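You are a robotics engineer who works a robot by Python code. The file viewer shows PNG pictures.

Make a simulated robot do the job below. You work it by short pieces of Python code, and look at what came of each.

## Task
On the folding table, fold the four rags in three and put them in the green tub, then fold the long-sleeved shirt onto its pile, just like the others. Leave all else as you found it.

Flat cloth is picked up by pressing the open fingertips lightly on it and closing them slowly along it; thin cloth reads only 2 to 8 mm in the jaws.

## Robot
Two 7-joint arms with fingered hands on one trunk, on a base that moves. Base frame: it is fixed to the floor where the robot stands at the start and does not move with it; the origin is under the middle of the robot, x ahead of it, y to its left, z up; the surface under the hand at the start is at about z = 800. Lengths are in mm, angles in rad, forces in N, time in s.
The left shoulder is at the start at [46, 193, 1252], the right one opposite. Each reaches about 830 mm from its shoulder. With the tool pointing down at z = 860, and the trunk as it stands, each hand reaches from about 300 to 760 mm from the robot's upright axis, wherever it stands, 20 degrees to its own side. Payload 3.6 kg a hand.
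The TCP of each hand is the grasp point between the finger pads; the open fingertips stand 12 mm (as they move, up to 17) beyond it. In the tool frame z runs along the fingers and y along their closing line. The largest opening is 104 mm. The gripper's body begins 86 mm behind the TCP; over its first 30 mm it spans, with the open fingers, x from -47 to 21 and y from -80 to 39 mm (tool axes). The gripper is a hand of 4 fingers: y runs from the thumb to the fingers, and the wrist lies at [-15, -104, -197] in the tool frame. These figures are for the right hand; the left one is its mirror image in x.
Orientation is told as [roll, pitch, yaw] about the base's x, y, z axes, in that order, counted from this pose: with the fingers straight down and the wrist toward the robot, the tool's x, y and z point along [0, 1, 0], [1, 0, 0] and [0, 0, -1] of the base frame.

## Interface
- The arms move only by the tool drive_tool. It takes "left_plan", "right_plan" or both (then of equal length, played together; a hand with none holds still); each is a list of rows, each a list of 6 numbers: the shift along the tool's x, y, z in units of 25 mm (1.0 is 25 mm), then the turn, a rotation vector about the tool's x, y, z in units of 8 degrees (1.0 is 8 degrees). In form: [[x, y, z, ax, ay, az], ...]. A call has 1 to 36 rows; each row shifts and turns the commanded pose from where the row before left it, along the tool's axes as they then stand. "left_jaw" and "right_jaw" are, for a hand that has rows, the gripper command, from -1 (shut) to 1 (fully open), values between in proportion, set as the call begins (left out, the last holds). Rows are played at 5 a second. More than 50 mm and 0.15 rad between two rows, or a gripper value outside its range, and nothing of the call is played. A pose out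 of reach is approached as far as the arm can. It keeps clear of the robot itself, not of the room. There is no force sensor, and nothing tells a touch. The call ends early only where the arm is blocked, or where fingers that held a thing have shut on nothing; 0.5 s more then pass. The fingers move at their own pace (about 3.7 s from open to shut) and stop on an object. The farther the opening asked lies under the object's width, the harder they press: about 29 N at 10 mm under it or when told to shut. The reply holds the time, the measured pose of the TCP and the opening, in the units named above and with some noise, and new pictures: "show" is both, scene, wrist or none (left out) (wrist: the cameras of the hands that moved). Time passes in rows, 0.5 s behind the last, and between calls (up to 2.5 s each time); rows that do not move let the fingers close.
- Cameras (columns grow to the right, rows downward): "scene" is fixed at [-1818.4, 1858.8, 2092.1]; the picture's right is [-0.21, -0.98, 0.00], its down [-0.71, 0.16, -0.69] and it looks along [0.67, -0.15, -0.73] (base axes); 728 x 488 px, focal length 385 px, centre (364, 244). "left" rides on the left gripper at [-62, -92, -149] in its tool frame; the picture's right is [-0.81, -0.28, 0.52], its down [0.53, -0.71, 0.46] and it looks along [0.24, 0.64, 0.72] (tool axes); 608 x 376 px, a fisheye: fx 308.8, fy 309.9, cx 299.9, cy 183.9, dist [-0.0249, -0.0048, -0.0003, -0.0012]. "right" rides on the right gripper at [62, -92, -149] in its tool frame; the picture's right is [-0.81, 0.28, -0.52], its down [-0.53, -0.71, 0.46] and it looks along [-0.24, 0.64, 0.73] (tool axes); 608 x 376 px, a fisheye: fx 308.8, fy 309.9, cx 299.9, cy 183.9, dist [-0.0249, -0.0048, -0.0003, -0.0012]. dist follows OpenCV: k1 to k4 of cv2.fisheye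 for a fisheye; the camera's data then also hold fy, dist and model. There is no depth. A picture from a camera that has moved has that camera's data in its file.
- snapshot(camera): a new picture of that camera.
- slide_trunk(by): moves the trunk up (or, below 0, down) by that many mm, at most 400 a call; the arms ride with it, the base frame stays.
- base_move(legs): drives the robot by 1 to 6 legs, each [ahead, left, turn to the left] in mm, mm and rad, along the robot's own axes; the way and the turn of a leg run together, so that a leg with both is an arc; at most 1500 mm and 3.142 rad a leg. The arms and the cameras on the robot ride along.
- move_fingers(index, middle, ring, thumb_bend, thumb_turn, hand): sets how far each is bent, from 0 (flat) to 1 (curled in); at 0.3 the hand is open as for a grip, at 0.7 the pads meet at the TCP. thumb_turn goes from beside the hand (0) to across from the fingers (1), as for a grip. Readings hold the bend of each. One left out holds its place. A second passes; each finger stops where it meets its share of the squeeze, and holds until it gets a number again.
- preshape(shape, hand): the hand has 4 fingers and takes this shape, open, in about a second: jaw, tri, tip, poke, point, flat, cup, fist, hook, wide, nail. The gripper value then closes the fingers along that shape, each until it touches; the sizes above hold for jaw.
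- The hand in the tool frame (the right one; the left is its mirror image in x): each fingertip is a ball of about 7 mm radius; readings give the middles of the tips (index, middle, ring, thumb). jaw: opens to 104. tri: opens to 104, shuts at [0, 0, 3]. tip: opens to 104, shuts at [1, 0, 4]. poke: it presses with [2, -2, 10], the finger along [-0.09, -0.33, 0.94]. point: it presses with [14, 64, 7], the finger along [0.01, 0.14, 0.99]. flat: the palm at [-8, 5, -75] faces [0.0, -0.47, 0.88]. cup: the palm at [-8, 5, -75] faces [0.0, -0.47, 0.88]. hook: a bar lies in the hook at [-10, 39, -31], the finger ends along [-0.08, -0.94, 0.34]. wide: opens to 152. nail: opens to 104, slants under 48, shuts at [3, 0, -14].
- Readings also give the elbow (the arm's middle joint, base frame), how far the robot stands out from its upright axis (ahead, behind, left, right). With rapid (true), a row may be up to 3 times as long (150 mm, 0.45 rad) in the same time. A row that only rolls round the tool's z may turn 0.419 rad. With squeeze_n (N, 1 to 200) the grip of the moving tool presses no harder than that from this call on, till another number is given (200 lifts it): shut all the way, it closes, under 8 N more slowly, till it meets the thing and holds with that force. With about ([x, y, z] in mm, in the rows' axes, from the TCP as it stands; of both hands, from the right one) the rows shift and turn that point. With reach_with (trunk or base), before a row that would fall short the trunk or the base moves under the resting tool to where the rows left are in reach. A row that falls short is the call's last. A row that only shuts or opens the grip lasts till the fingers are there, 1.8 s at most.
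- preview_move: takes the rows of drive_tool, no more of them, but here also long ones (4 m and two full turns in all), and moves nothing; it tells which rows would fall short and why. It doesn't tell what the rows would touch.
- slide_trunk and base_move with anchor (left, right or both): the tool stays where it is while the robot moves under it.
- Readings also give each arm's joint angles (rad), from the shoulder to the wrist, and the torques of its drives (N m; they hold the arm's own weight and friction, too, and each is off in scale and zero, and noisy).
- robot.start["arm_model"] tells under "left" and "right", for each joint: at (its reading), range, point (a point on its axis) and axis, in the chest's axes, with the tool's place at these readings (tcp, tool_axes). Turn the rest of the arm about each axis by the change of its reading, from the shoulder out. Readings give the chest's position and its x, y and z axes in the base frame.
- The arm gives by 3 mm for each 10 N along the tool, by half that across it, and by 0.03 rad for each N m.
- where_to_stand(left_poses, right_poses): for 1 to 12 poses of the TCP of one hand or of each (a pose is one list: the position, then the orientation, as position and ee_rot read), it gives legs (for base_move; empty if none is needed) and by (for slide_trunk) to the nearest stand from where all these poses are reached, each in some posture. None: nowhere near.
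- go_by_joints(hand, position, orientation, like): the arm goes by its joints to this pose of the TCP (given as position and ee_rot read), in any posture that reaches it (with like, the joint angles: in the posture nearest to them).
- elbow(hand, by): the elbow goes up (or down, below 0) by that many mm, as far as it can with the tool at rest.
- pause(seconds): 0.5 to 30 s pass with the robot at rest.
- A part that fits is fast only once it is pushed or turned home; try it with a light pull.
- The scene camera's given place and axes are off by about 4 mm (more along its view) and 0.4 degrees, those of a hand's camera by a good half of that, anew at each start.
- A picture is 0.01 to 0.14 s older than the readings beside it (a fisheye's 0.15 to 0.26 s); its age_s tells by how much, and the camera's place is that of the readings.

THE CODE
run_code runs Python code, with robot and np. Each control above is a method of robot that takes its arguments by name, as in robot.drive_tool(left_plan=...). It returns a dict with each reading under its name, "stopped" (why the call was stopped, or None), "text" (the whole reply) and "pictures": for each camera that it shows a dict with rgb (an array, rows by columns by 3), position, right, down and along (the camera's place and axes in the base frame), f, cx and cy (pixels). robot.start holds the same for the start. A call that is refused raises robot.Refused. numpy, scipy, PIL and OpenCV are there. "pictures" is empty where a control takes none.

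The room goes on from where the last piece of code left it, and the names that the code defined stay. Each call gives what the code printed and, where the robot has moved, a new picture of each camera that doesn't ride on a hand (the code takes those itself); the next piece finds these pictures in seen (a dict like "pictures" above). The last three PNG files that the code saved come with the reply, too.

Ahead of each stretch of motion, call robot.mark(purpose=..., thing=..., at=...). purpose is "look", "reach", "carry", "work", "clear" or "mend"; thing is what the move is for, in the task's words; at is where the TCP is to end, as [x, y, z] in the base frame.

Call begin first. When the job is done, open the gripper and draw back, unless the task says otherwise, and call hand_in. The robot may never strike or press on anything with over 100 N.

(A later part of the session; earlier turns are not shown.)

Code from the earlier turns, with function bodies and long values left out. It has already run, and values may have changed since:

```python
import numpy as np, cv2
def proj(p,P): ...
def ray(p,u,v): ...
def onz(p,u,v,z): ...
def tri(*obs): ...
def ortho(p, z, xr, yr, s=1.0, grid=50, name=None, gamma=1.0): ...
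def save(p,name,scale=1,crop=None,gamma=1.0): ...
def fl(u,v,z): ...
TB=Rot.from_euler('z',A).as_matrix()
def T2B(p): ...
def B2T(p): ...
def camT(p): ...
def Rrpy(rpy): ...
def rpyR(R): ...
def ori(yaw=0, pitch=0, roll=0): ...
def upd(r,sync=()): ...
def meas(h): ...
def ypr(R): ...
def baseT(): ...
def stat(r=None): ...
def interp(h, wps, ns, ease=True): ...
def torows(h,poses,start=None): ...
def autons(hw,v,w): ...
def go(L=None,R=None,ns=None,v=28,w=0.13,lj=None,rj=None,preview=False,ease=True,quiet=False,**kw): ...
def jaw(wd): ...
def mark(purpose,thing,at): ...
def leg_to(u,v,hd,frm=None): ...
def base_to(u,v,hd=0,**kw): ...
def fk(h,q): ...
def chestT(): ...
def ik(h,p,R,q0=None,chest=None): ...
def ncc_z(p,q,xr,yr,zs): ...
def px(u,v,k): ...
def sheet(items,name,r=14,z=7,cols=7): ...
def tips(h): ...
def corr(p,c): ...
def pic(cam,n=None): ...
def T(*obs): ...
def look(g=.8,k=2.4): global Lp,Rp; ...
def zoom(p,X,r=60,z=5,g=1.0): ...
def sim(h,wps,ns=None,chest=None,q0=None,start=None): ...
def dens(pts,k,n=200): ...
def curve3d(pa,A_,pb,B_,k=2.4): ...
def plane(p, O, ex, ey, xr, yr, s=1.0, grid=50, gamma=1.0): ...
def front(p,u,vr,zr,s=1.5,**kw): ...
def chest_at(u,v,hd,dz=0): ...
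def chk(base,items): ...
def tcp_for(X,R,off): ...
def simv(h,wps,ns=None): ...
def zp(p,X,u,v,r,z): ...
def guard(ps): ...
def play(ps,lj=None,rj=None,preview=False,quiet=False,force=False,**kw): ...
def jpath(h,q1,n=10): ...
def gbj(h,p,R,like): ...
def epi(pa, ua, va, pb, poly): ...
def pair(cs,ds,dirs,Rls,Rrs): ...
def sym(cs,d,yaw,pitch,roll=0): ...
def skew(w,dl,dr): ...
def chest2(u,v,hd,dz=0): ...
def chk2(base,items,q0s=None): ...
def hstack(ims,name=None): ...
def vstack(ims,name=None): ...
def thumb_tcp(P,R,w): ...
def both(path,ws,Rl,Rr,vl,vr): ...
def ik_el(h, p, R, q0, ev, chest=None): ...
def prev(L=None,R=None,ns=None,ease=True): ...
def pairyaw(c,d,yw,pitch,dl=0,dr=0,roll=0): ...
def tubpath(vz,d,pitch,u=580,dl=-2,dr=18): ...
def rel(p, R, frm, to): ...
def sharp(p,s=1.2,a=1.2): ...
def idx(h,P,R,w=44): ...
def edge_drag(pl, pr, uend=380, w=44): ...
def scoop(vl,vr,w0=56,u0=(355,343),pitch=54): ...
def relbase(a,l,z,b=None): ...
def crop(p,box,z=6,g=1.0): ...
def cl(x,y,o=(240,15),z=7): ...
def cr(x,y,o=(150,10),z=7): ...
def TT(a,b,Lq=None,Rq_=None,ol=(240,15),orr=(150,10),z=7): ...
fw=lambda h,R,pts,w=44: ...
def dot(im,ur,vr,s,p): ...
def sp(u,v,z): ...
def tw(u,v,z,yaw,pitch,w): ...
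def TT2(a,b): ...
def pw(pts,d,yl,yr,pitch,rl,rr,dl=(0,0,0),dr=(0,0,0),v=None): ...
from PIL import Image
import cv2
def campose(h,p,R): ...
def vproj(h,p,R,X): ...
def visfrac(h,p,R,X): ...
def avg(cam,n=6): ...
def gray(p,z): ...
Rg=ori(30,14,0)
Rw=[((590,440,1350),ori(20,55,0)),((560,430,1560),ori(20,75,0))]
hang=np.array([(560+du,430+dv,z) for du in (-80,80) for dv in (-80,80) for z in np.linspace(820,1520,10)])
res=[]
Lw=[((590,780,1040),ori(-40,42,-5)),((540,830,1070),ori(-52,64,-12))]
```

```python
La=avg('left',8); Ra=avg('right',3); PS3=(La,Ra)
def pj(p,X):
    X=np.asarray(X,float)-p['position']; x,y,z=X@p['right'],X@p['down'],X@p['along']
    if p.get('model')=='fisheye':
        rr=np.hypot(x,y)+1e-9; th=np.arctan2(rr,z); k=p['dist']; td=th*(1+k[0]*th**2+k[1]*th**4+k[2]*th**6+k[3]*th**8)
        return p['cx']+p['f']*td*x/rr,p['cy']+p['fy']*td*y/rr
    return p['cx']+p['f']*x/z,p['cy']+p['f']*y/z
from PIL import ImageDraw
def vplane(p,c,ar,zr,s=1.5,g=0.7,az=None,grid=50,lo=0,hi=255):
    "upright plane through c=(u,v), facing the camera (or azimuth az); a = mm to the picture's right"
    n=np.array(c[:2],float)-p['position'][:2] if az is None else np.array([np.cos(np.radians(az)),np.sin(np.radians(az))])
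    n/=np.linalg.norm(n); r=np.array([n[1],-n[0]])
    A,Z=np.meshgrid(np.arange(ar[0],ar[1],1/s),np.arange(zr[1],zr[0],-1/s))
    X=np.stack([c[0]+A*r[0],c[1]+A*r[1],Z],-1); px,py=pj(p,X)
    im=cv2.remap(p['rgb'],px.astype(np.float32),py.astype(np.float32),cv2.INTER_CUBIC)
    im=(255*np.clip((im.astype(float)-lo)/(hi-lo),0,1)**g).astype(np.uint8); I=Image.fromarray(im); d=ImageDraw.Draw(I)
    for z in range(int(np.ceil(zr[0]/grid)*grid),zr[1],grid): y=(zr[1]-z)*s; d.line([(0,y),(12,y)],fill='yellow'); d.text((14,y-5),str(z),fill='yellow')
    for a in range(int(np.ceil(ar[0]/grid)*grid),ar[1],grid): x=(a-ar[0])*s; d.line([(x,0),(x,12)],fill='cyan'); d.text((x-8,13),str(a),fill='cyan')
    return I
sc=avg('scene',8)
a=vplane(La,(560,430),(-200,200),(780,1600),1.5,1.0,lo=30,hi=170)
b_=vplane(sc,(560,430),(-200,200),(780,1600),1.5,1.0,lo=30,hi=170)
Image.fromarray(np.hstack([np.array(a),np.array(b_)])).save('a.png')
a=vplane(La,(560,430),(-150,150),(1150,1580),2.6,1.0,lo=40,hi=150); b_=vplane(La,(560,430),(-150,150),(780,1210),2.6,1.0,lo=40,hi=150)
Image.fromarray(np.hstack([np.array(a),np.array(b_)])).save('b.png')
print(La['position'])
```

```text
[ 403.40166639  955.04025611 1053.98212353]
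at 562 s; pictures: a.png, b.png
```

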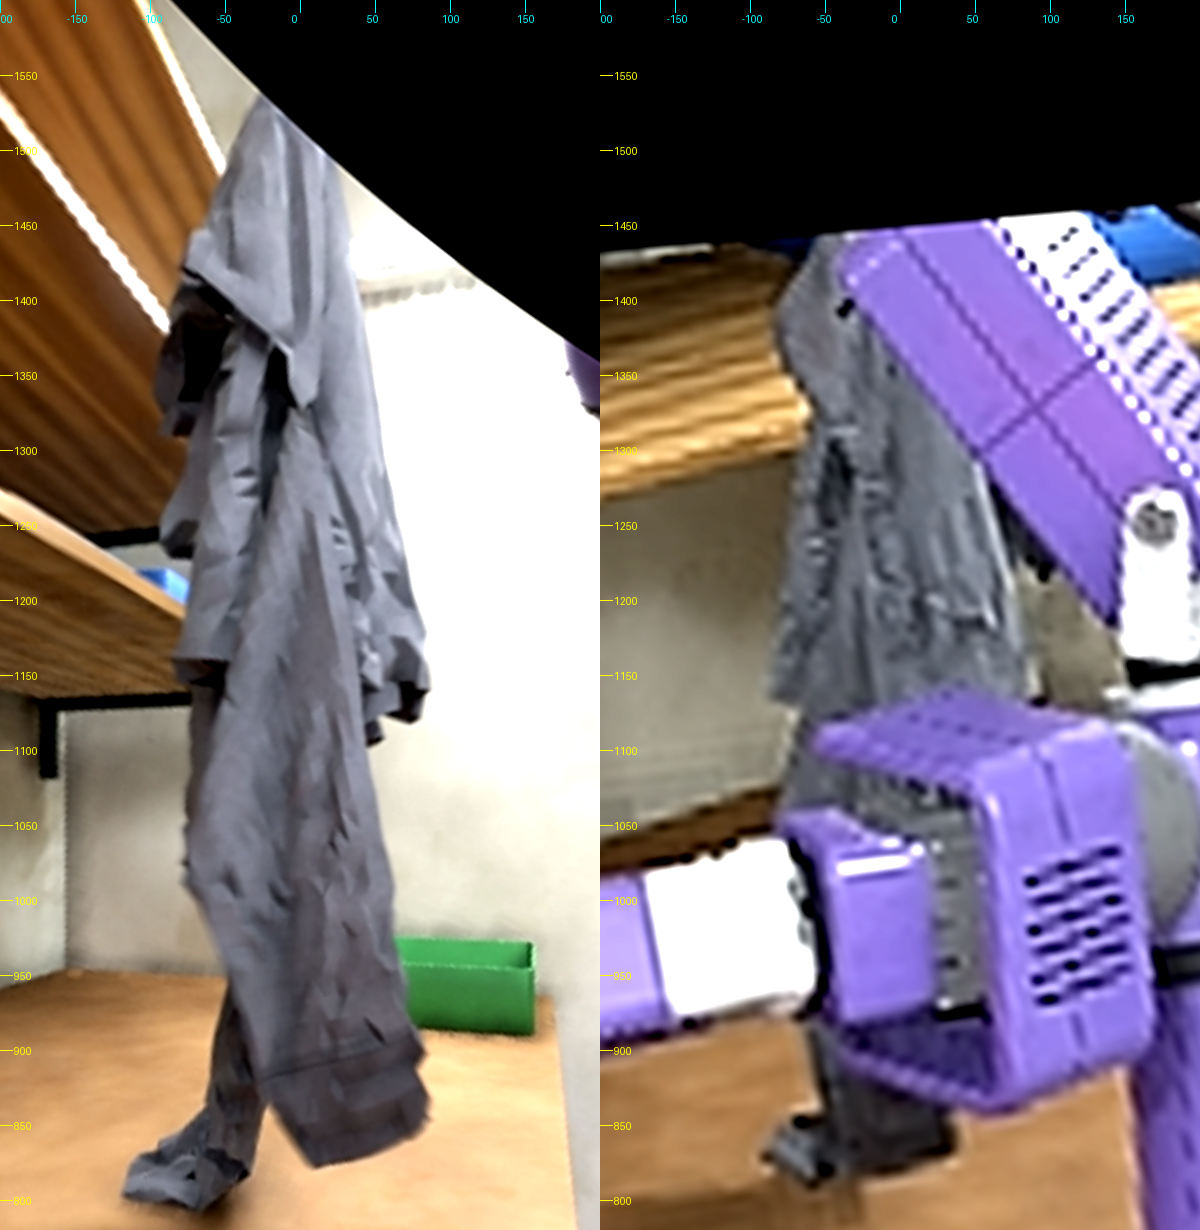

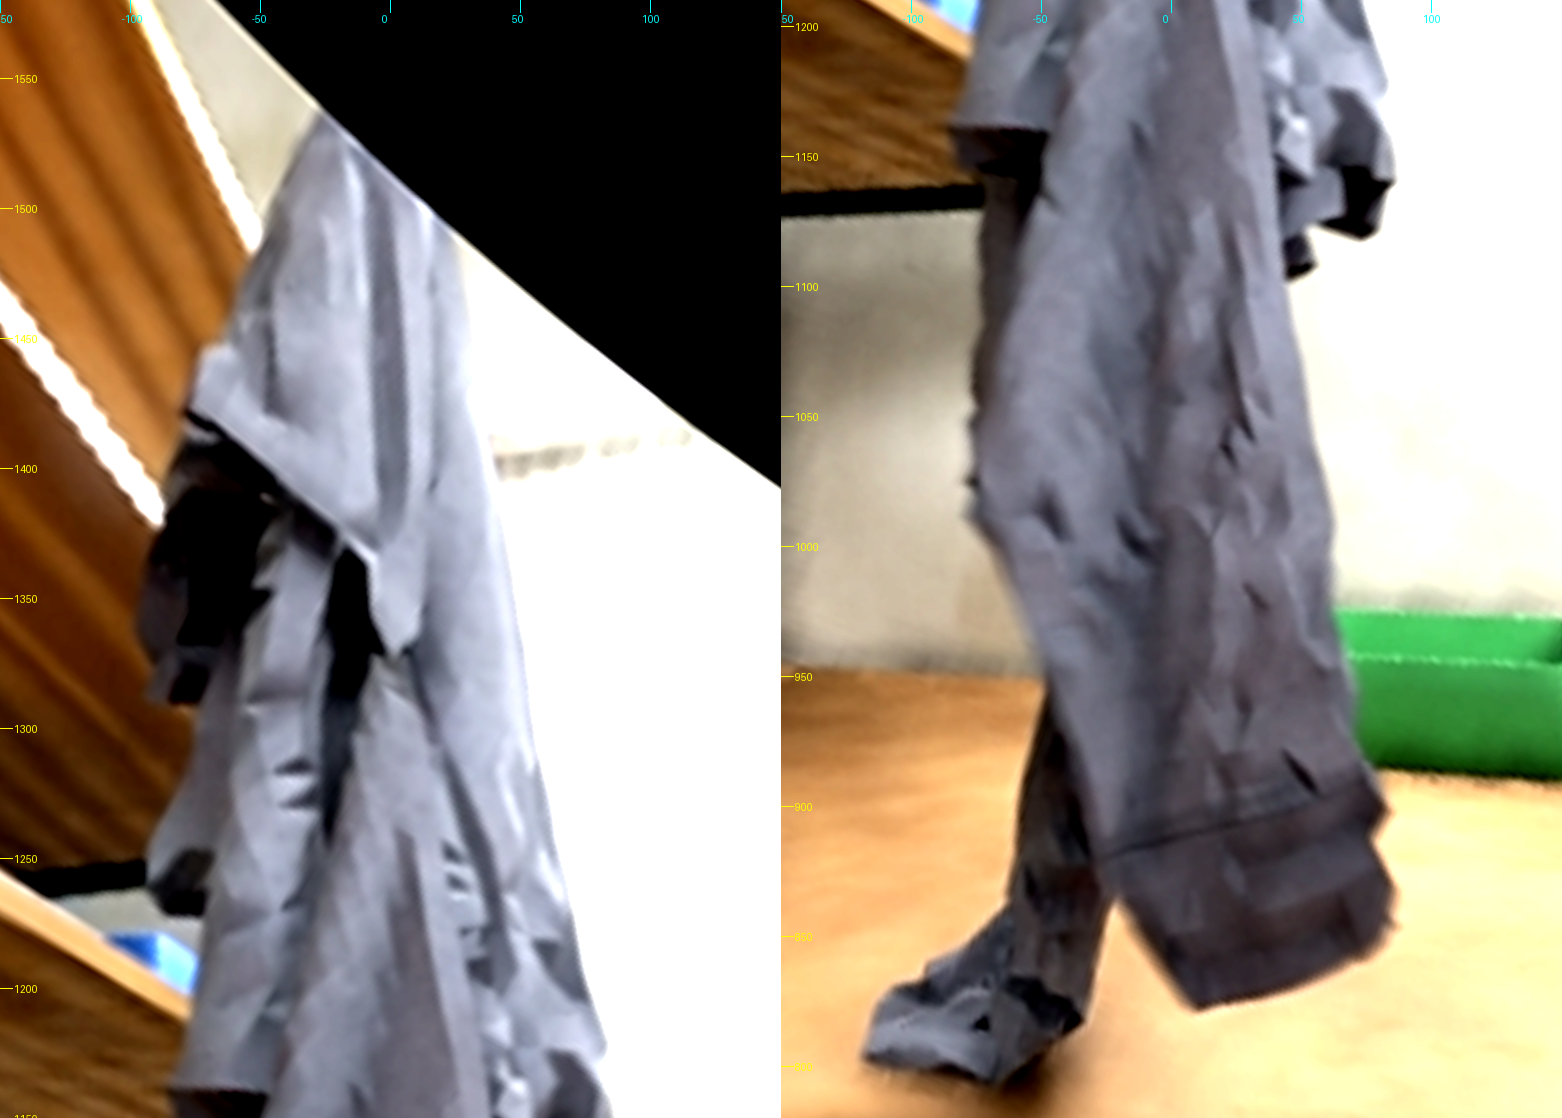

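```python
def Rzy(z,y):
    z=np.array(z,float); z/=np.linalg.norm(z); y=np.array(y,float); y-=z*(y@z); y/=np.linalg.norm(y); return np.c_[np.cross(y,z),y,z]
def side(h,az,el=0,tw=0):
    "fingers point at azimuth az, el degrees below level; closing line level (tw=0), tw=90: fingers above the thumb"
    a,e,t=np.radians([az,el,tw]); z=np.array([np.cos(a)*np.cos(e),np.sin(a)*np.cos(e),-np.sin(e)])
    lft=np.array([-np.sin(a),np.cos(a),0]); up=np.cross(z,lft); s=1 if h=='left' else -1
    return Rzy(z,s*lft*np.cos(t)+up*np.sin(t))
print(np.round(side('left',-90),2)); print(np.round(ori(-50,64,0)-side('left',-50,26,90),3))
col=np.array([(570+du,440+dv,z) for du in (-80,0,80) for dv in (-60,60) for z in np.linspace(1130,1500,8)])
res=[]
for u in (480,520,560,600):
  for v in (600,650):
    for z in (1250,1300,1350):
      for az in (-60,-75,-90,-105):
        for el in (-15,0,15,30):
          for t in (0,20,45):
            f=visfrac('left',(u,v,z),side('left',az,el,t),col); res.append((float(round(f,2)),u,v,z,az,el,t))
res.sort(reverse=True); print(res[:60])
```

```text
[[ 0.  1.  0.]
 [ 0.  0. -1.]
 [-1.  0. -0.]]
[[-0. -0. -0.]
 [-0. -0.  0.]
 [ 0. -0.  0.]]
[(0.98, 600, 650, 1300, -90, 30, 45), (0.98, 600, 650, 1300, -105, 30, 20), (0.98, 600, 650, 1250, -90, 15, 45), (0.98, 560, 650, 1300, -75, 30, 45), (0.98, 560, 650, 1300, -90, 30, 45), (0.98, 560, 650, 1250, -75, 15, 45), (0.98, 520, 650, 1350, -90, 30, 0), (0.98, 520, 650, 1300, -75, 30, 45), (0.98, 520, 650, 1300, -75, 30, 20), (0.98, 520, 650, 1250, -75, 15, 45), (0.98, 480, 650, 1300, -60, 30, 45), (0.98, 480, 650, 1300, -75, 30, 20), (0.98, 480, 650, 1300, -75, 15, 0), (0.98, 480, 650, 1250, -60, 15, 45), (0.98, 480, 650, 1250, -75, 15, 20), (0.96, 600, 650, 1350, -105, 30, 20), (0.96, 600, 650, 1300, -75, 30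, 45), (0.96, 600, 650, 1300, -105, 30, 45), (0.96, 560, 650, 1350, -105, 30, 0), (0.96, 560, 650, 1300, -90, 30, 20), (0.96, 520, 650, 1300, -60, 30, 45), (0.96, 520, 650, 1300, -90, 30, 20), (0.96, 520, 650, 1300, -90, 30, 0), (0.96, 520, 650, 1250, -60, 30, 45), (0.96, 520, 650, 1250, -60, 15, 45), (0.96, 520, 650, 1250, -75, 30, 45), (0.96, 520, 650, 1250, -75, 15, 20), (0.96, 480, 650, 1350, -75, 30, 20), (0.96, 480, 650, 1350, -75, 30, 0), (0.96, 480, 650, 1300, -75, 30, 45), (0.96, 480, 650, 1250, -60, 30, 45), (0.96, 480, 650, 1250, -75, 15, 45), (0.96, 480, 650, 1250, -75, 15, 0), (0.96, 480, 650, 1250, -75, 0, 0), (0.96, 480, 600, 1300, -60, 30, 45), (0.96, 480, 600, 1250, -60, 15, 45), (0.94, 600, 650, 1350, -90, 30, 45), (0.94, 600, 650, 1250, -75, 30, 45), (0.94, 600, 650, 1250, -75, 15, 45), (0.94, 600, 650, 1250, -90, 30, 45), (0.94, 600, 650, 1250, -105, 15, 45), (0.94, 600, 650, 1250, -105, 15, 20), (0.94, 600, 600, 1250, -90, 15, 45), (0.94, 560, 650, 1350, -90, 30, 20), (0.94, 560, 650, 1300, -105, 30, 0), (0.94, 560, 650, 1250, -60, 15, 45), (0.94, 560, 650, 1250, -75, 30, 45), (0.94, 560, 650, 1250, -90, 15, 20), (0.94, 560, 650, 1250, -105, 15, 0), (0.94, 520, 650, 1350, -75, 30, 45), (0.94, 520, 650, 1350, -75, 30, 20), (0.94, 520, 650, 1300, -90, 15, 0), (0.94, 520, 650, 1250, -90, 15, 45), (0.94, 520, 650, 1250, -90, 15, 20), (0.94, 520, 650, 1250, -90, 15, 0), (0.94, 520, 600, 1250, -60, 15, 45), (0.94, 480, 650, 1350, -60, 30, 45), (0.94, 480, 650, 1350, -75, 30, 45), (0.94, 480, 650, 1350, -75, 15, 0), (0.94, 480, 650, 1300, -75, 30, 0)]
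at 562 s; pictures: none, as the robot has not moved
```

```python
Lw=[((540,640,1315),side('left',-85,20,15))]
print(visfrac('left',*Lw[0],col))
pv=prev(L=Lw,ns=[12]); print(pv[:300]); sim('left',Lw,[12])
if pv.startswith('every'):
    mark('reach','long-sleeved shirt',(540,640,1315))
    go(L=Lw,ns=[12],lj=jaw(50))
    La=avg('left',6); PS4=(La,Ra)
    save(La,'l.png',2.4,gamma=0.8)
    a=vplane(La,(565,460),(-180,180),(1080,1600),2.2,1.0,lo=30,hi=170); a.save('a.png')
```

```text
0.9166666666666666
every row is in reach
left fingertips at the last pose, as now bent (base frame): [[441.0, 735.0, 1328.0], [443.0, 741.0, 1313.0], [445.0, 751.0, 1300.0], [370.0, 724.0, 1305.0]]
left maxerr 0.0 q [ 2.84  0.89 -2.4   2.12  2.45  0.17  0.75] elbow [ 237. 1039. 1412.] v range 1039.0 1103.0 zmin 1228.0 wrist [ 462.  789. 1337.]
left [ 541.   640.2 1315.5] ypr [ -0.   14.1 -69.5] err [1.  0.2 0.5] w 49.4 elbow [ 281. 1061. 1246.] q [ 1.8   1.01 -1.13  2.12  1.18 -0.52  1.67]
right [ 558.2  428.8 1559.4] ypr [20.7 75.1 -0.7] err [-1.8 -1.2 -0.6] w 0.0 elbow [ 258.  162. 1305.] q [ 2.11  1.07 -0.86  1.99  0.77 -0.77  0.9 ]
t 566.2 base [5.25900e+01 6.15512e+02 1.00000e-03] chest [  76.  617. 1259.]
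at 566 s; pictures: scene, l.png, a.png
```

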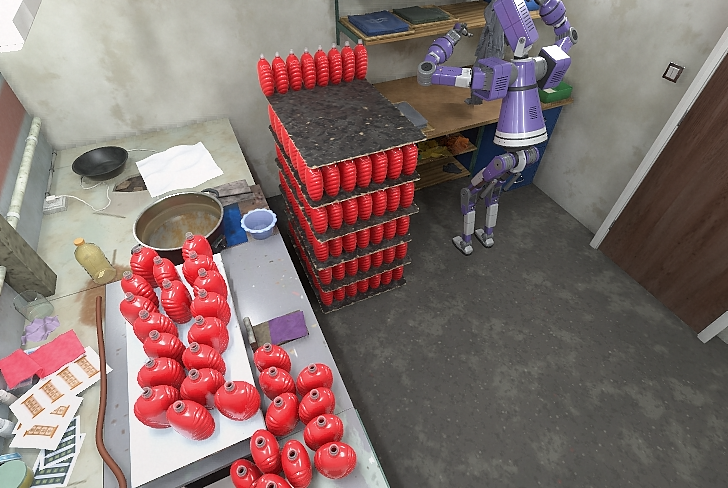

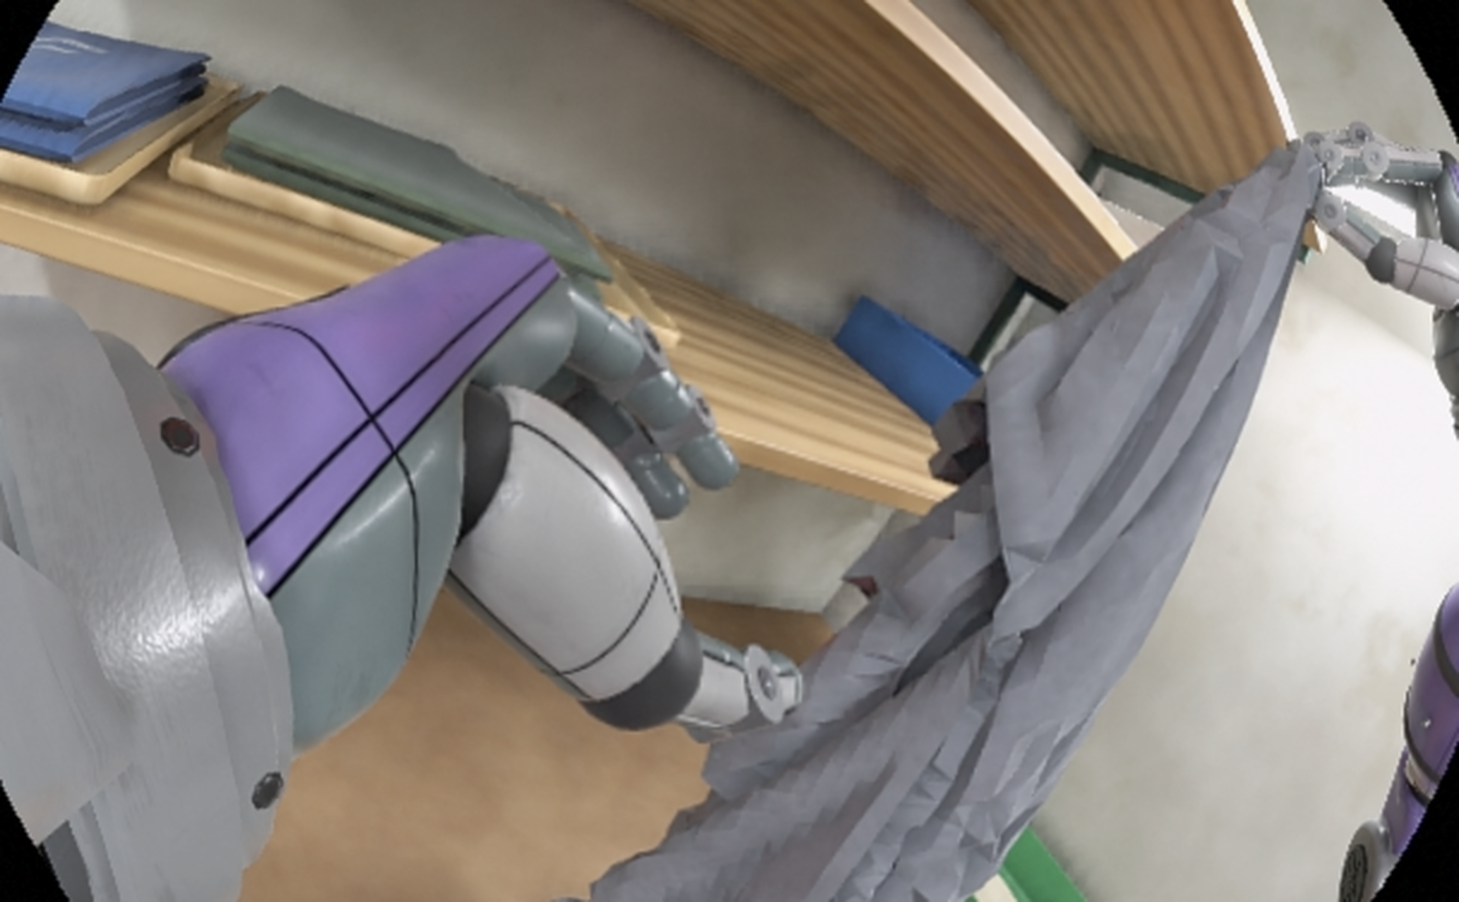

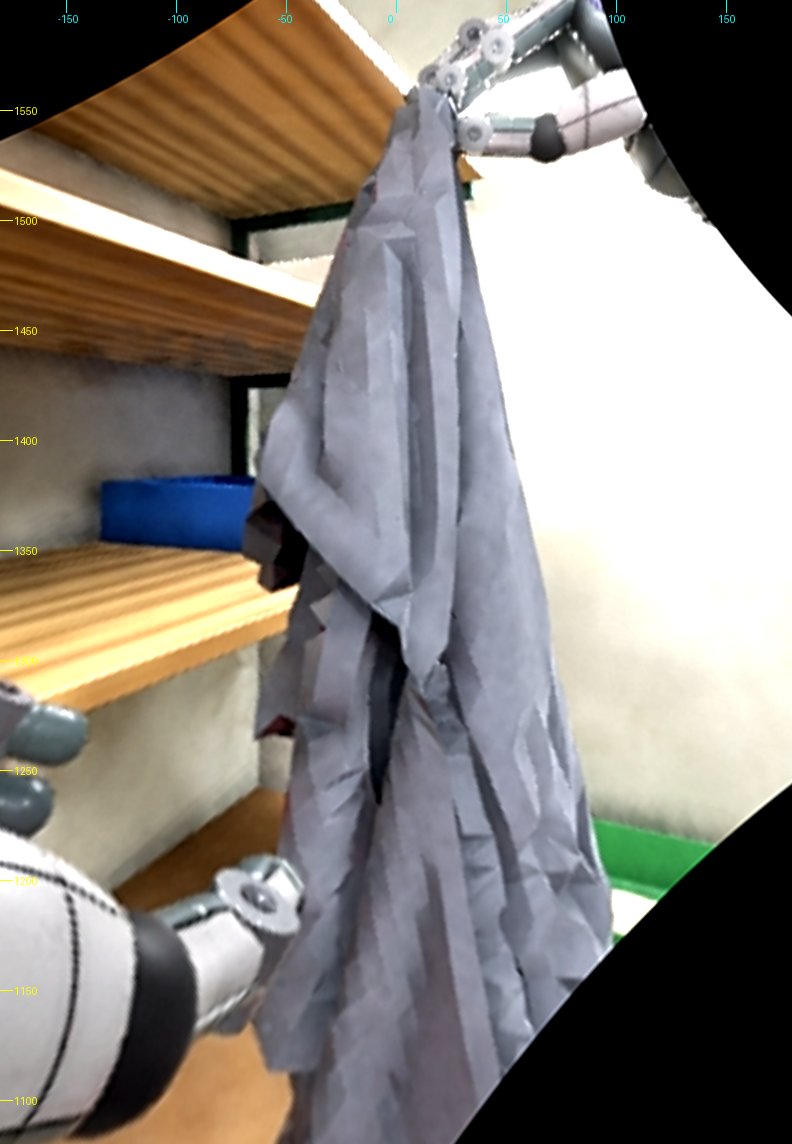

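```python
A,B=PS3[0],PS4[0]
print('flapcorner',T((A,930,141,2.4),(B,1000,645,2.4)))
print('flap left',T((A,803,105,2.4),(B,990,385,2.4)))
print('band corner',T((A,900,110,2.4),(B,1005,560,2.4)))
print('hem left',T((A,932,372,2.4),(B,705,775,2.4)))
print('dark tip',T((A,950,250,2.4),(B,893,695,2.4)))
ims=[]
for vv in (460,500):
    ims+= [np.array(vplane(p,(560,vv),(-130,130),(980,1480),1.7,1.0,az=-90,lo=40,hi=160)) for p in (A,B)]
Image.fromarray(np.hstack(ims)).save('a.png')
```

```text
flapcorner (array([ 540.5,  483.8, 1300.5]), [2.4, 2.4])
flap left (array([ 601.1,  511.1, 1382.3]), [1.4, 1.4])
band corner (array([ 548.5,  498.6, 1330.5]), [4.6, 4.6])
hem left (array([ 604.2,  520.4, 1149.7]), [11.3, 11.3])
dark tip (array([ 579.1,  460.6, 1233.1]), [4.7, 4.7])
at 566 s; pictures: a.png
```

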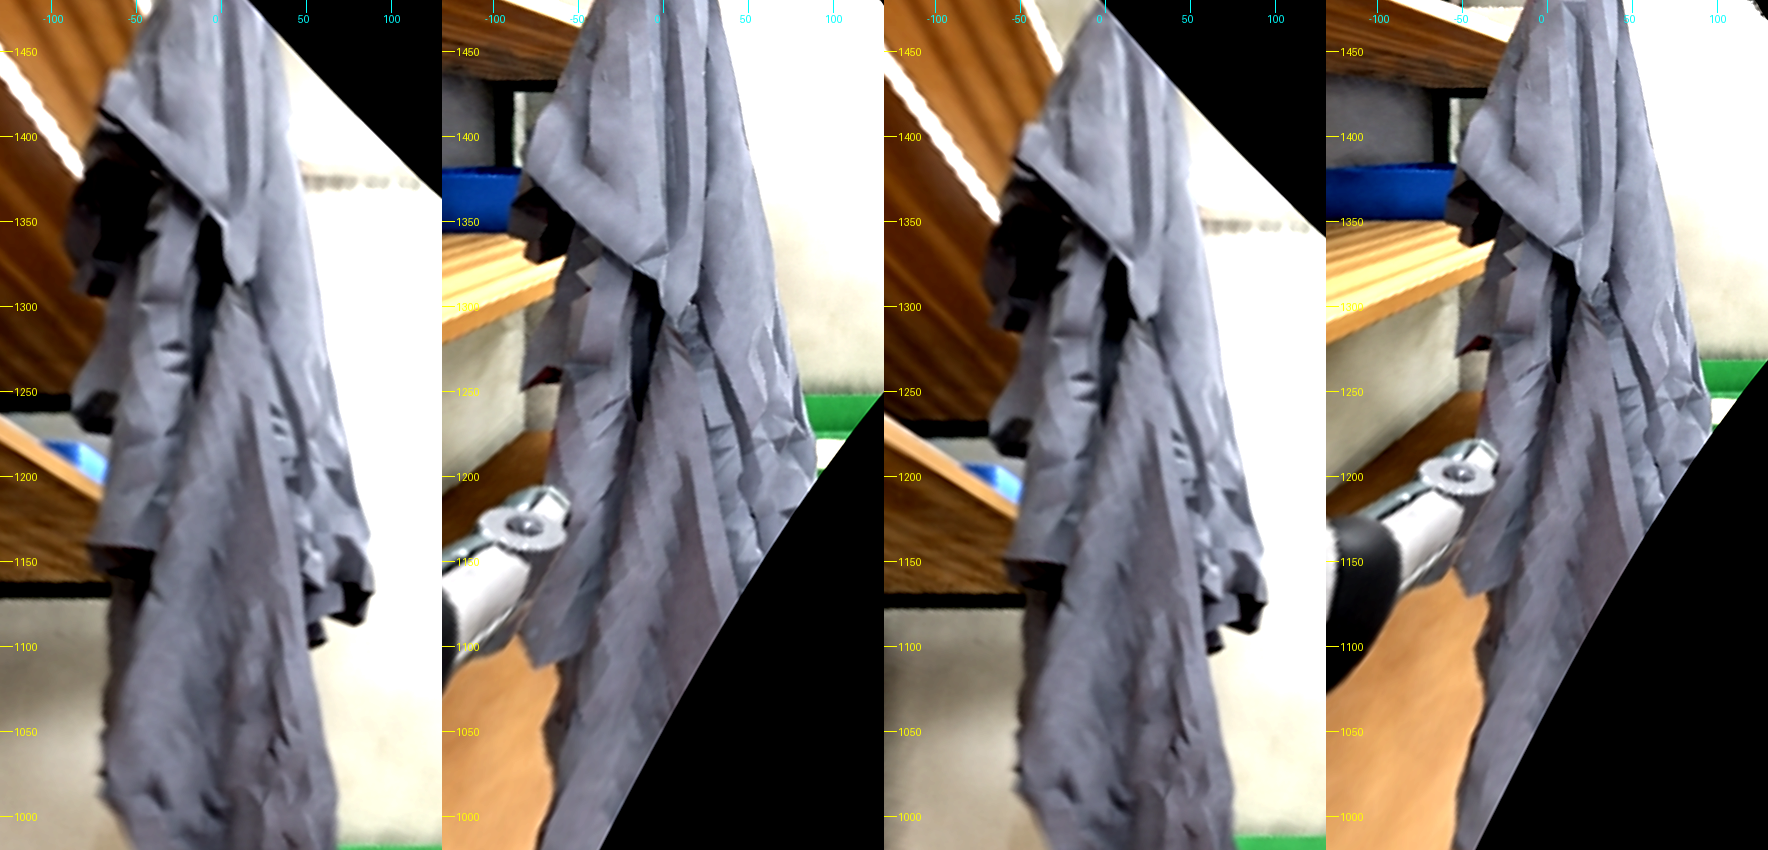

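```python
reg=np.array([(560+du,440+dv,z) for du in (-90,0,90) for dv in (-90,60) for z in np.linspace(950,1330,8)])
res=[]
for u in (400,440,480):
  for v in (560,600,640):
    for z in (980,1030,1080):
      for az in (-30,-45,-60,-75):
        for el in (0,15,30):
          for t in (0,20,45):
            R_=side('left',az,el,t); f=visfrac('left',(u,v,z),R_,reg)
            if f>0.93: res.append((float(round(f,2)),u,v,z,az,el,t,np.round(campose('left',(u,v,z),R_)[0]).tolist()))
res.sort(reverse=True)
for r in res[:40]: print(r)
```

```text
(1.0, 480, 640, 980, -45, 0, 45, [298.0, 668.0, 959.0])
(1.0, 480, 640, 980, -60, 0, 45, [311.0, 715.0, 959.0])
(1.0, 440, 640, 980, -45, 0, 45, [258.0, 668.0, 959.0])
(1.0, 440, 600, 980, -30, 0, 45, [257.0, 580.0, 959.0])
(1.0, 440, 600, 980, -45, 0, 45, [258.0, 628.0, 959.0])
(1.0, 400, 640, 1030, -45, 15, 45, [217.0, 669.0, 1048.0])
(1.0, 400, 640, 1030, -60, 15, 20, [238.0, 705.0, 1094.0])
(1.0, 400, 640, 980, -30, 0, 45, [217.0, 620.0, 959.0])
(1.0, 400, 640, 980, -45, 0, 45, [218.0, 668.0, 959.0])
(1.0, 400, 600, 980, -30, 0, 45, [217.0, 580.0, 959.0])
(1.0, 400, 600, 980, -45, 0, 45, [218.0, 628.0, 959.0])
(1.0, 400, 560, 980, -30, 0, 45, [217.0, 540.0, 959.0])
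(0.98, 480, 640, 1030, -60, 15, 45, [311.0, 715.0, 1048.0])
(0.98, 480, 640, 1030, -75, 15, 20, [341.0, 744.0, 1094.0])
(0.98, 480, 640, 980, -75, 0, 20, [337.0, 756.0, 1007.0])
(0.98, 480, 600, 980, -45, 0, 45, [298.0, 628.0, 959.0])
(0.98, 440, 640, 1080, -60, 15, 45, [271.0, 715.0, 1098.0])
(0.98, 440, 640, 1030, -45, 15, 45, [257.0, 669.0, 1048.0])
(0.98, 440, 640, 1030, -60, 15, 45, [271.0, 715.0, 1048.0])
(0.98, 440, 640, 1030, -60, 15, 20, [278.0, 705.0, 1094.0])
(0.98, 440, 640, 980, -60, 0, 45, [271.0, 715.0, 959.0])
(0.98, 440, 600, 1030, -45, 15, 45, [257.0, 629.0, 1048.0])
(0.98, 440, 600, 980, -60, 0, 20, [272.0, 675.0, 1007.0])
(0.98, 440, 560, 980, -30, 0, 45, [257.0, 540.0, 959.0])
(0.98, 400, 640, 1080, -45, 30, 45, [224.0, 662.0, 1136.0])
(0.98, 400, 640, 1080, -60, 15, 45, [231.0, 715.0, 1098.0])
(0.98, 400, 640, 1080, -60, 15, 20, [238.0, 705.0, 1144.0])
(0.98, 400, 640, 1080, -60, 15, 0, [256.0, 705.0, 1178.0])
(0.98, 400, 640, 1030, -30, 15, 45, [216.0, 620.0, 1048.0])
(0.98, 400, 640, 1030, -60, 0, 0, [246.0, 723.0, 1092.0])
(0.98, 400, 640, 980, -45, 15, 45, [217.0, 669.0, 998.0])
(0.98, 400, 640, 980, -60, 15, 20, [238.0, 705.0, 1044.0])
(0.98, 400, 640, 980, -60, 0, 20, [232.0, 715.0, 1007.0])
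(0.98, 400, 640, 980, -75, 0, 0, [273.0, 760.0, 1042.0])
(0.98, 400, 600, 1030, -30, 15, 45, [216.0, 580.0, 1048.0])
(0.98, 400, 600, 1030, -45, 15, 45, [217.0, 629.0, 1048.0])
(0.98, 400, 600, 1030, -45, 0, 45, [218.0, 628.0, 1009.0])
(0.98, 400, 560, 1030, -30, 15, 45, [216.0, 540.0, 1048.0])
(0.96, 480, 640, 1080, -60, 30, 45, [316.0, 706.0, 1136.0])
(0.96, 480, 640, 1080, -60, 15, 45, [311.0, 715.0, 1098.0])
at 566 s; pictures: none, as the robot has not moved
```

```python
Lw=[((490,645,1040),side('left',-68,14,32))]; Rw=[((560,420,1570),ori(-20,72,0))]
print(visfrac('left',*Lw[0],reg))
pv=prev(L=Lw,R=Rw,ns=[10]); print(pv[:300]); sim('left',Lw,[10]); sim('right',Rw,[10])
if pv.startswith('every'):
    go(L=Lw,R=Rw,ns=[10])
    La=avg('left',6); PS5=(La,None)
    save(La,'l.png',2.4,gamma=0.8)
    a=vplane(La,(560,430),(-180,180),(850,1450),2.0,1.0,lo=20,hi=170); a.save('a.png')
```

```text
0.9791666666666666
every row is in reach
left fingertips at the last pose, as now bent (base frame): [[380.0, 734.0, 1061.0], [386.0, 742.0, 1047.0], [390.0, 753.0, 1035.0], [331.0, 714.0, 1023.0]]
right fingertips at the last pose, as now bent (base frame): [[471.0, 526.0, 1572.0], [469.0, 508.0, 1571.0], [461.0, 493
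left maxerr 0.0 q [ 0.3   0.65 -0.5   2.16 -0.35 -0.1   1.87] elbow [112. 987. 995.] v range 987.0 1066.0 zmin 995.0 wrist [ 381.  775. 1028.]
right maxerr 0.0 q [ 2.35  0.71 -1.09  1.97  0.26 -1.67  0.98] elbow [ 318.  240. 1374.] v range 167.0 240.0 zmin 1310.0 wrist [ 397.  463. 1549.]
left [ 490.7  645.5 1040.2] ypr [ 13.6  30.8 -73.6] err [0.7 0.5 0.2] w 49.4 elbow [114. 990. 998.] q [ 0.31  0.66 -0.52  2.16 -0.49 -0.11  2.01]
right [ 558.5  418.7 1569.6] ypr [-21.1  71.8   0.9] err [-1.5 -1.3 -0.4] w 0.0 elbow [ 319.  240. 1374.] q [ 2.35  0.71 -1.08  1.98  0.26 -1.68  0.98]
Traceback (most recent call last):
  File "code239", line 5, in <module>
    go(L=Lw,R=Rw,ns=[10])
    ~~^^^^^^^^^^^^^^^^^^^
  File "code70", line 16, in play
    return _play(ps,lj,rj,preview,quiet,**kw)
TypeError: unsupported operand type(s) for -: 'float' and 'dict'
at 569 s; pictures: scene
```

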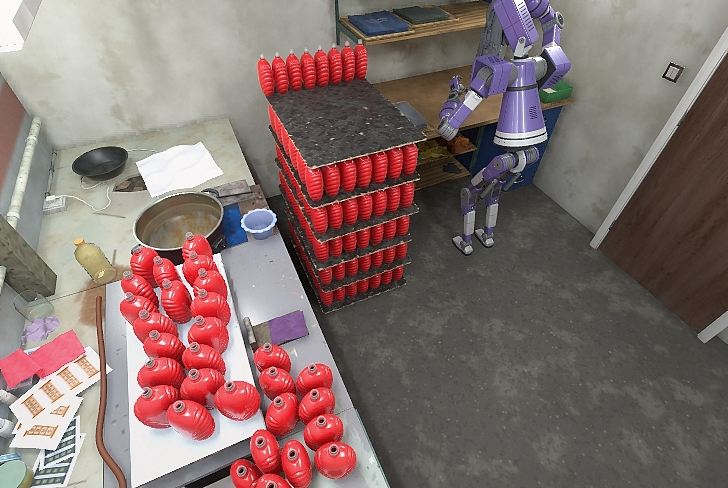

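```python
import dis,types
fs={k:v for k,v in globals().items() if isinstance(v,types.FunctionType)}
def names(c):
    s=set(c.co_names)
    for k in c.co_consts:
        if isinstance(k,types.CodeType): s|=names(k)
    return s
allg={}
for k,f in fs.items():
    for n in names(f.__code__):
        if n in globals() and not isinstance(globals()[n],(types.FunctionType,types.ModuleType)): allg.setdefault(n,[]).append(k)
for n,v in allg.items(): print(n,type(globals()[n]).__name__,v[:10])
for k in fs:
    if 'A' in names(fs[k].__code__) or 'B' in names(fs[k].__code__):
        print('==',k); print(' '.join(str(i.argrepr) for i in dis.get_instructions(fs[k]) if i.argrepr)[:900])
```

```text
S0 dict ['fl']
TB ndarray ['T2B', 'B2T', 'meas', 'chestT', 'gbj']
Rot type ['Rrpy', 'rpyR', 'interp', 'torows', 'autons', 'fk', 'ik', 'corr', 'chest_at', 'chest2']
R00 ndarray ['Rrpy', 'rpyR']
ST8 dict ['upd', 'meas', 'baseT', 'stat', 'base_to', 'chestT', 'ik', 'tips', '_play', 'jpath']
items list ['upd', 'autons', 'go', '_play', 'guard', 'prev']
CMD dict ['upd', 'stat', 'interp', 'torows', 'autons', 'sim', '_play', 'gbj']
A dict ['baseT']
PchipInterpolator type ['interp', 'dens']
Slerp type ['interp']
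robot Robot ['mark', 'base_to', '_pic', '_play', 'gbj', 'prev']
CAL dict ['pic']
AM dict ['fk', 'ik', 'ik_el']
x ndarray ['ik', 'ik_el']
Lp dict ['look', 'TT', 'TT2']
Rp dict ['look', 'TT', 'TT2']
CH_OFF ndarray ['chest_at']
CH_R ndarray ['chest_at']
Sp dict ['sp']
vc int ['pw']
maskL ndarray ['visfrac']
maskR ndarray ['visfrac']
== baseT
ST8 'robot x, y, heading' x, y h B2T + NULL x, y 0 p np array + NULL|self p 0 p 1 h A -
at 569 s; pictures: none, as the robot has not moved
```

```python
print(TB); A=float(np.arctan2(TB[1,0],TB[0,0])); print(A); stat()
La=avg('left',6); PS5=(La,None)
save(La,'l.png',2.4,gamma=0.8)
vplane(La,(560,430),(-180,180),(850,1450),2.0,1.0,lo=20,hi=170).save('a.png')
```

```text
[[ 0.98065817 -0.19572824  0.        ]
 [ 0.19572824  0.98065817  0.        ]
 [ 0.          0.          1.        ]]
0.197
left [ 490.7  645.5 1040.2] ypr [ 13.6  30.8 -73.6] err [0.7 0.5 0.2] w 49.4 elbow [114. 990. 998.] q [ 0.31  0.66 -0.52  2.16 -0.49 -0.11  2.01]
right [ 558.5  418.7 1569.6] ypr [-21.1  71.8   0.9] err [-1.5 -1.3 -0.4] w 0.0 elbow [ 319.  240. 1374.] q [ 2.35  0.71 -1.08  1.98  0.26 -1.68  0.98]
t 568.7 base [5.25900e+01 6.15512e+02 1.00000e-03] chest [  76.  617. 1260.]
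at 571 s; pictures: l.png, a.png
```

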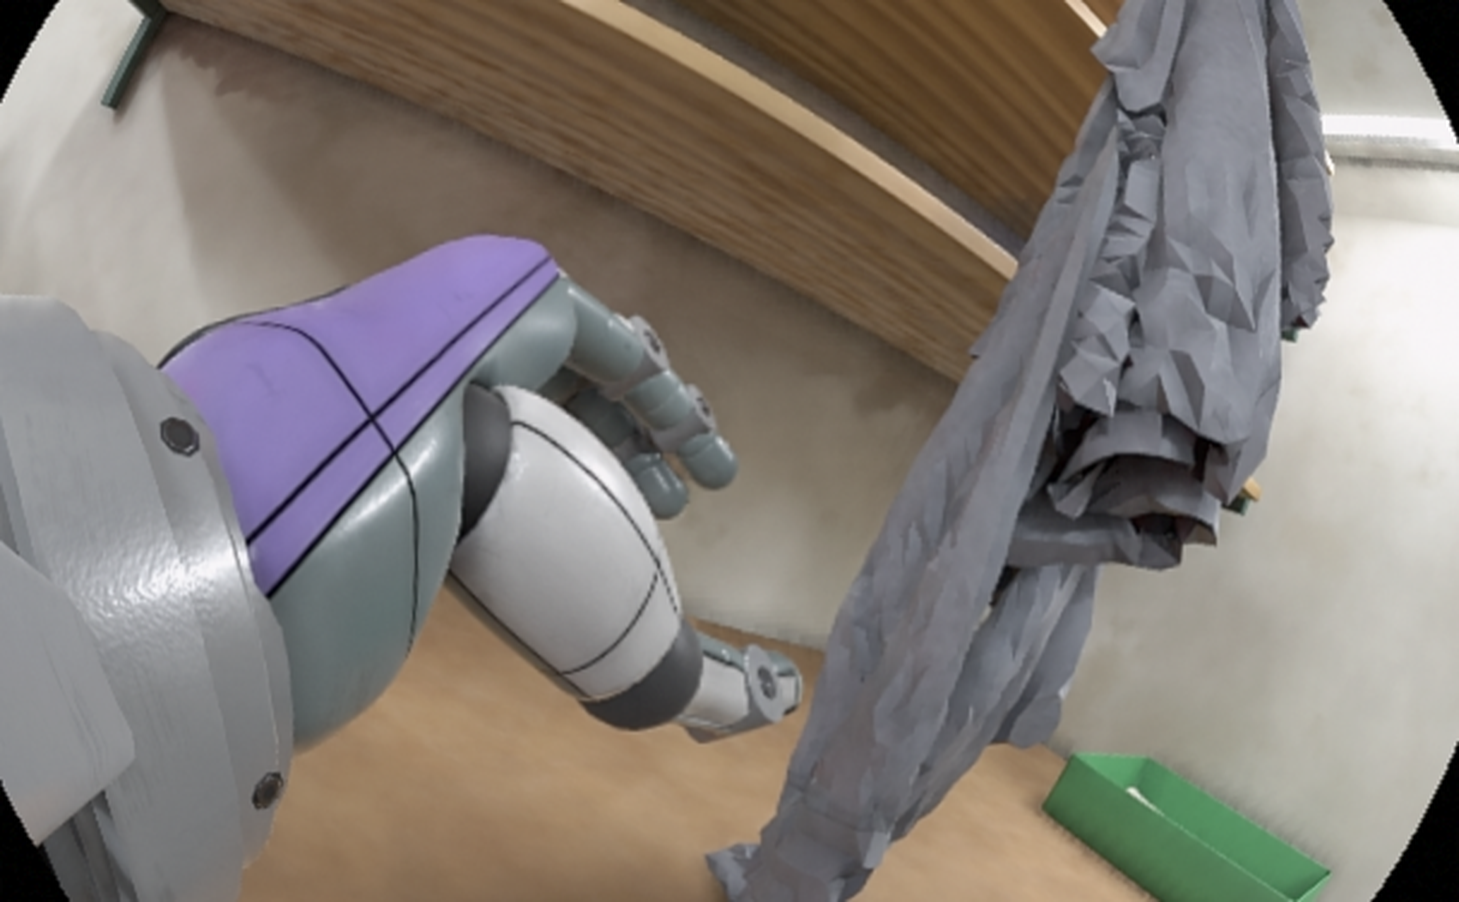

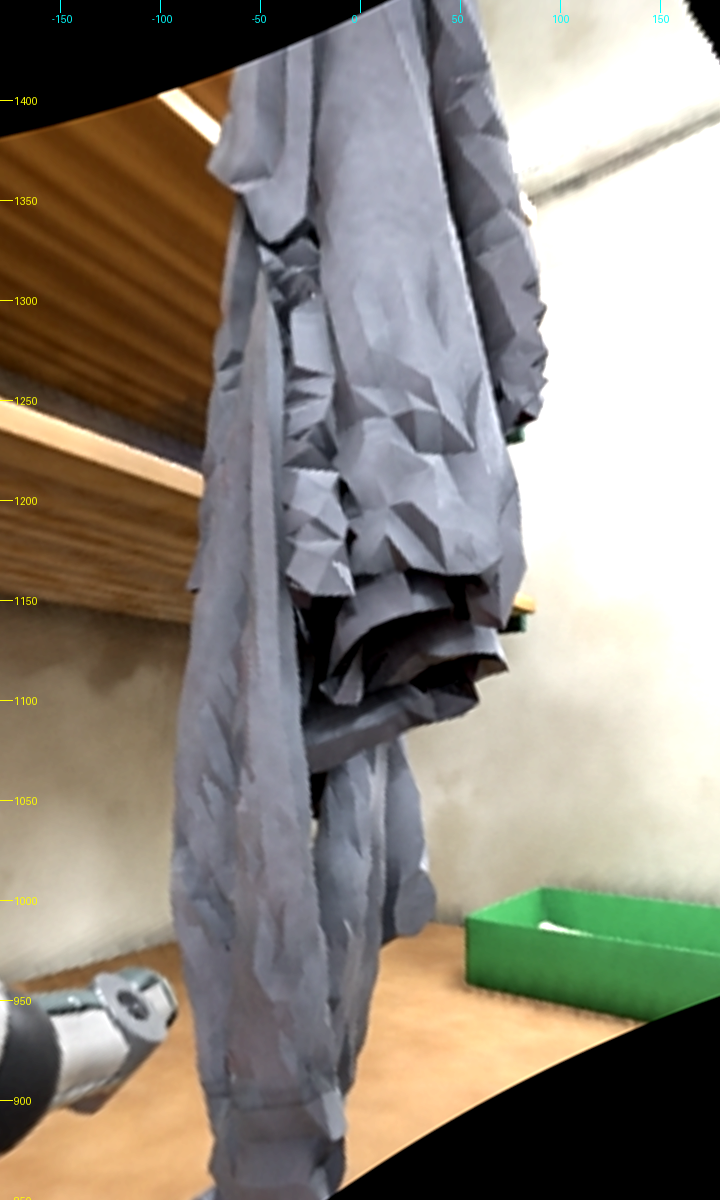

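```python
La=avg('left',16); PS5=(La,None)
i1=vplane(La,(540,430),(-110,110),(1030,1290),4.2,0.8,lo=10,hi=140)
i2=vplane(PS3[0],(540,450),(-120,100),(1030,1290),4.2,0.8,lo=10,hi=140)
Image.fromarray(np.hstack([np.array(i1),np.array(i2)])).save('a.png'); print(La['position'])
```

```text
[ 332.10118229  734.0030319  1079.00623766]
at 571 s; pictures: a.png
```

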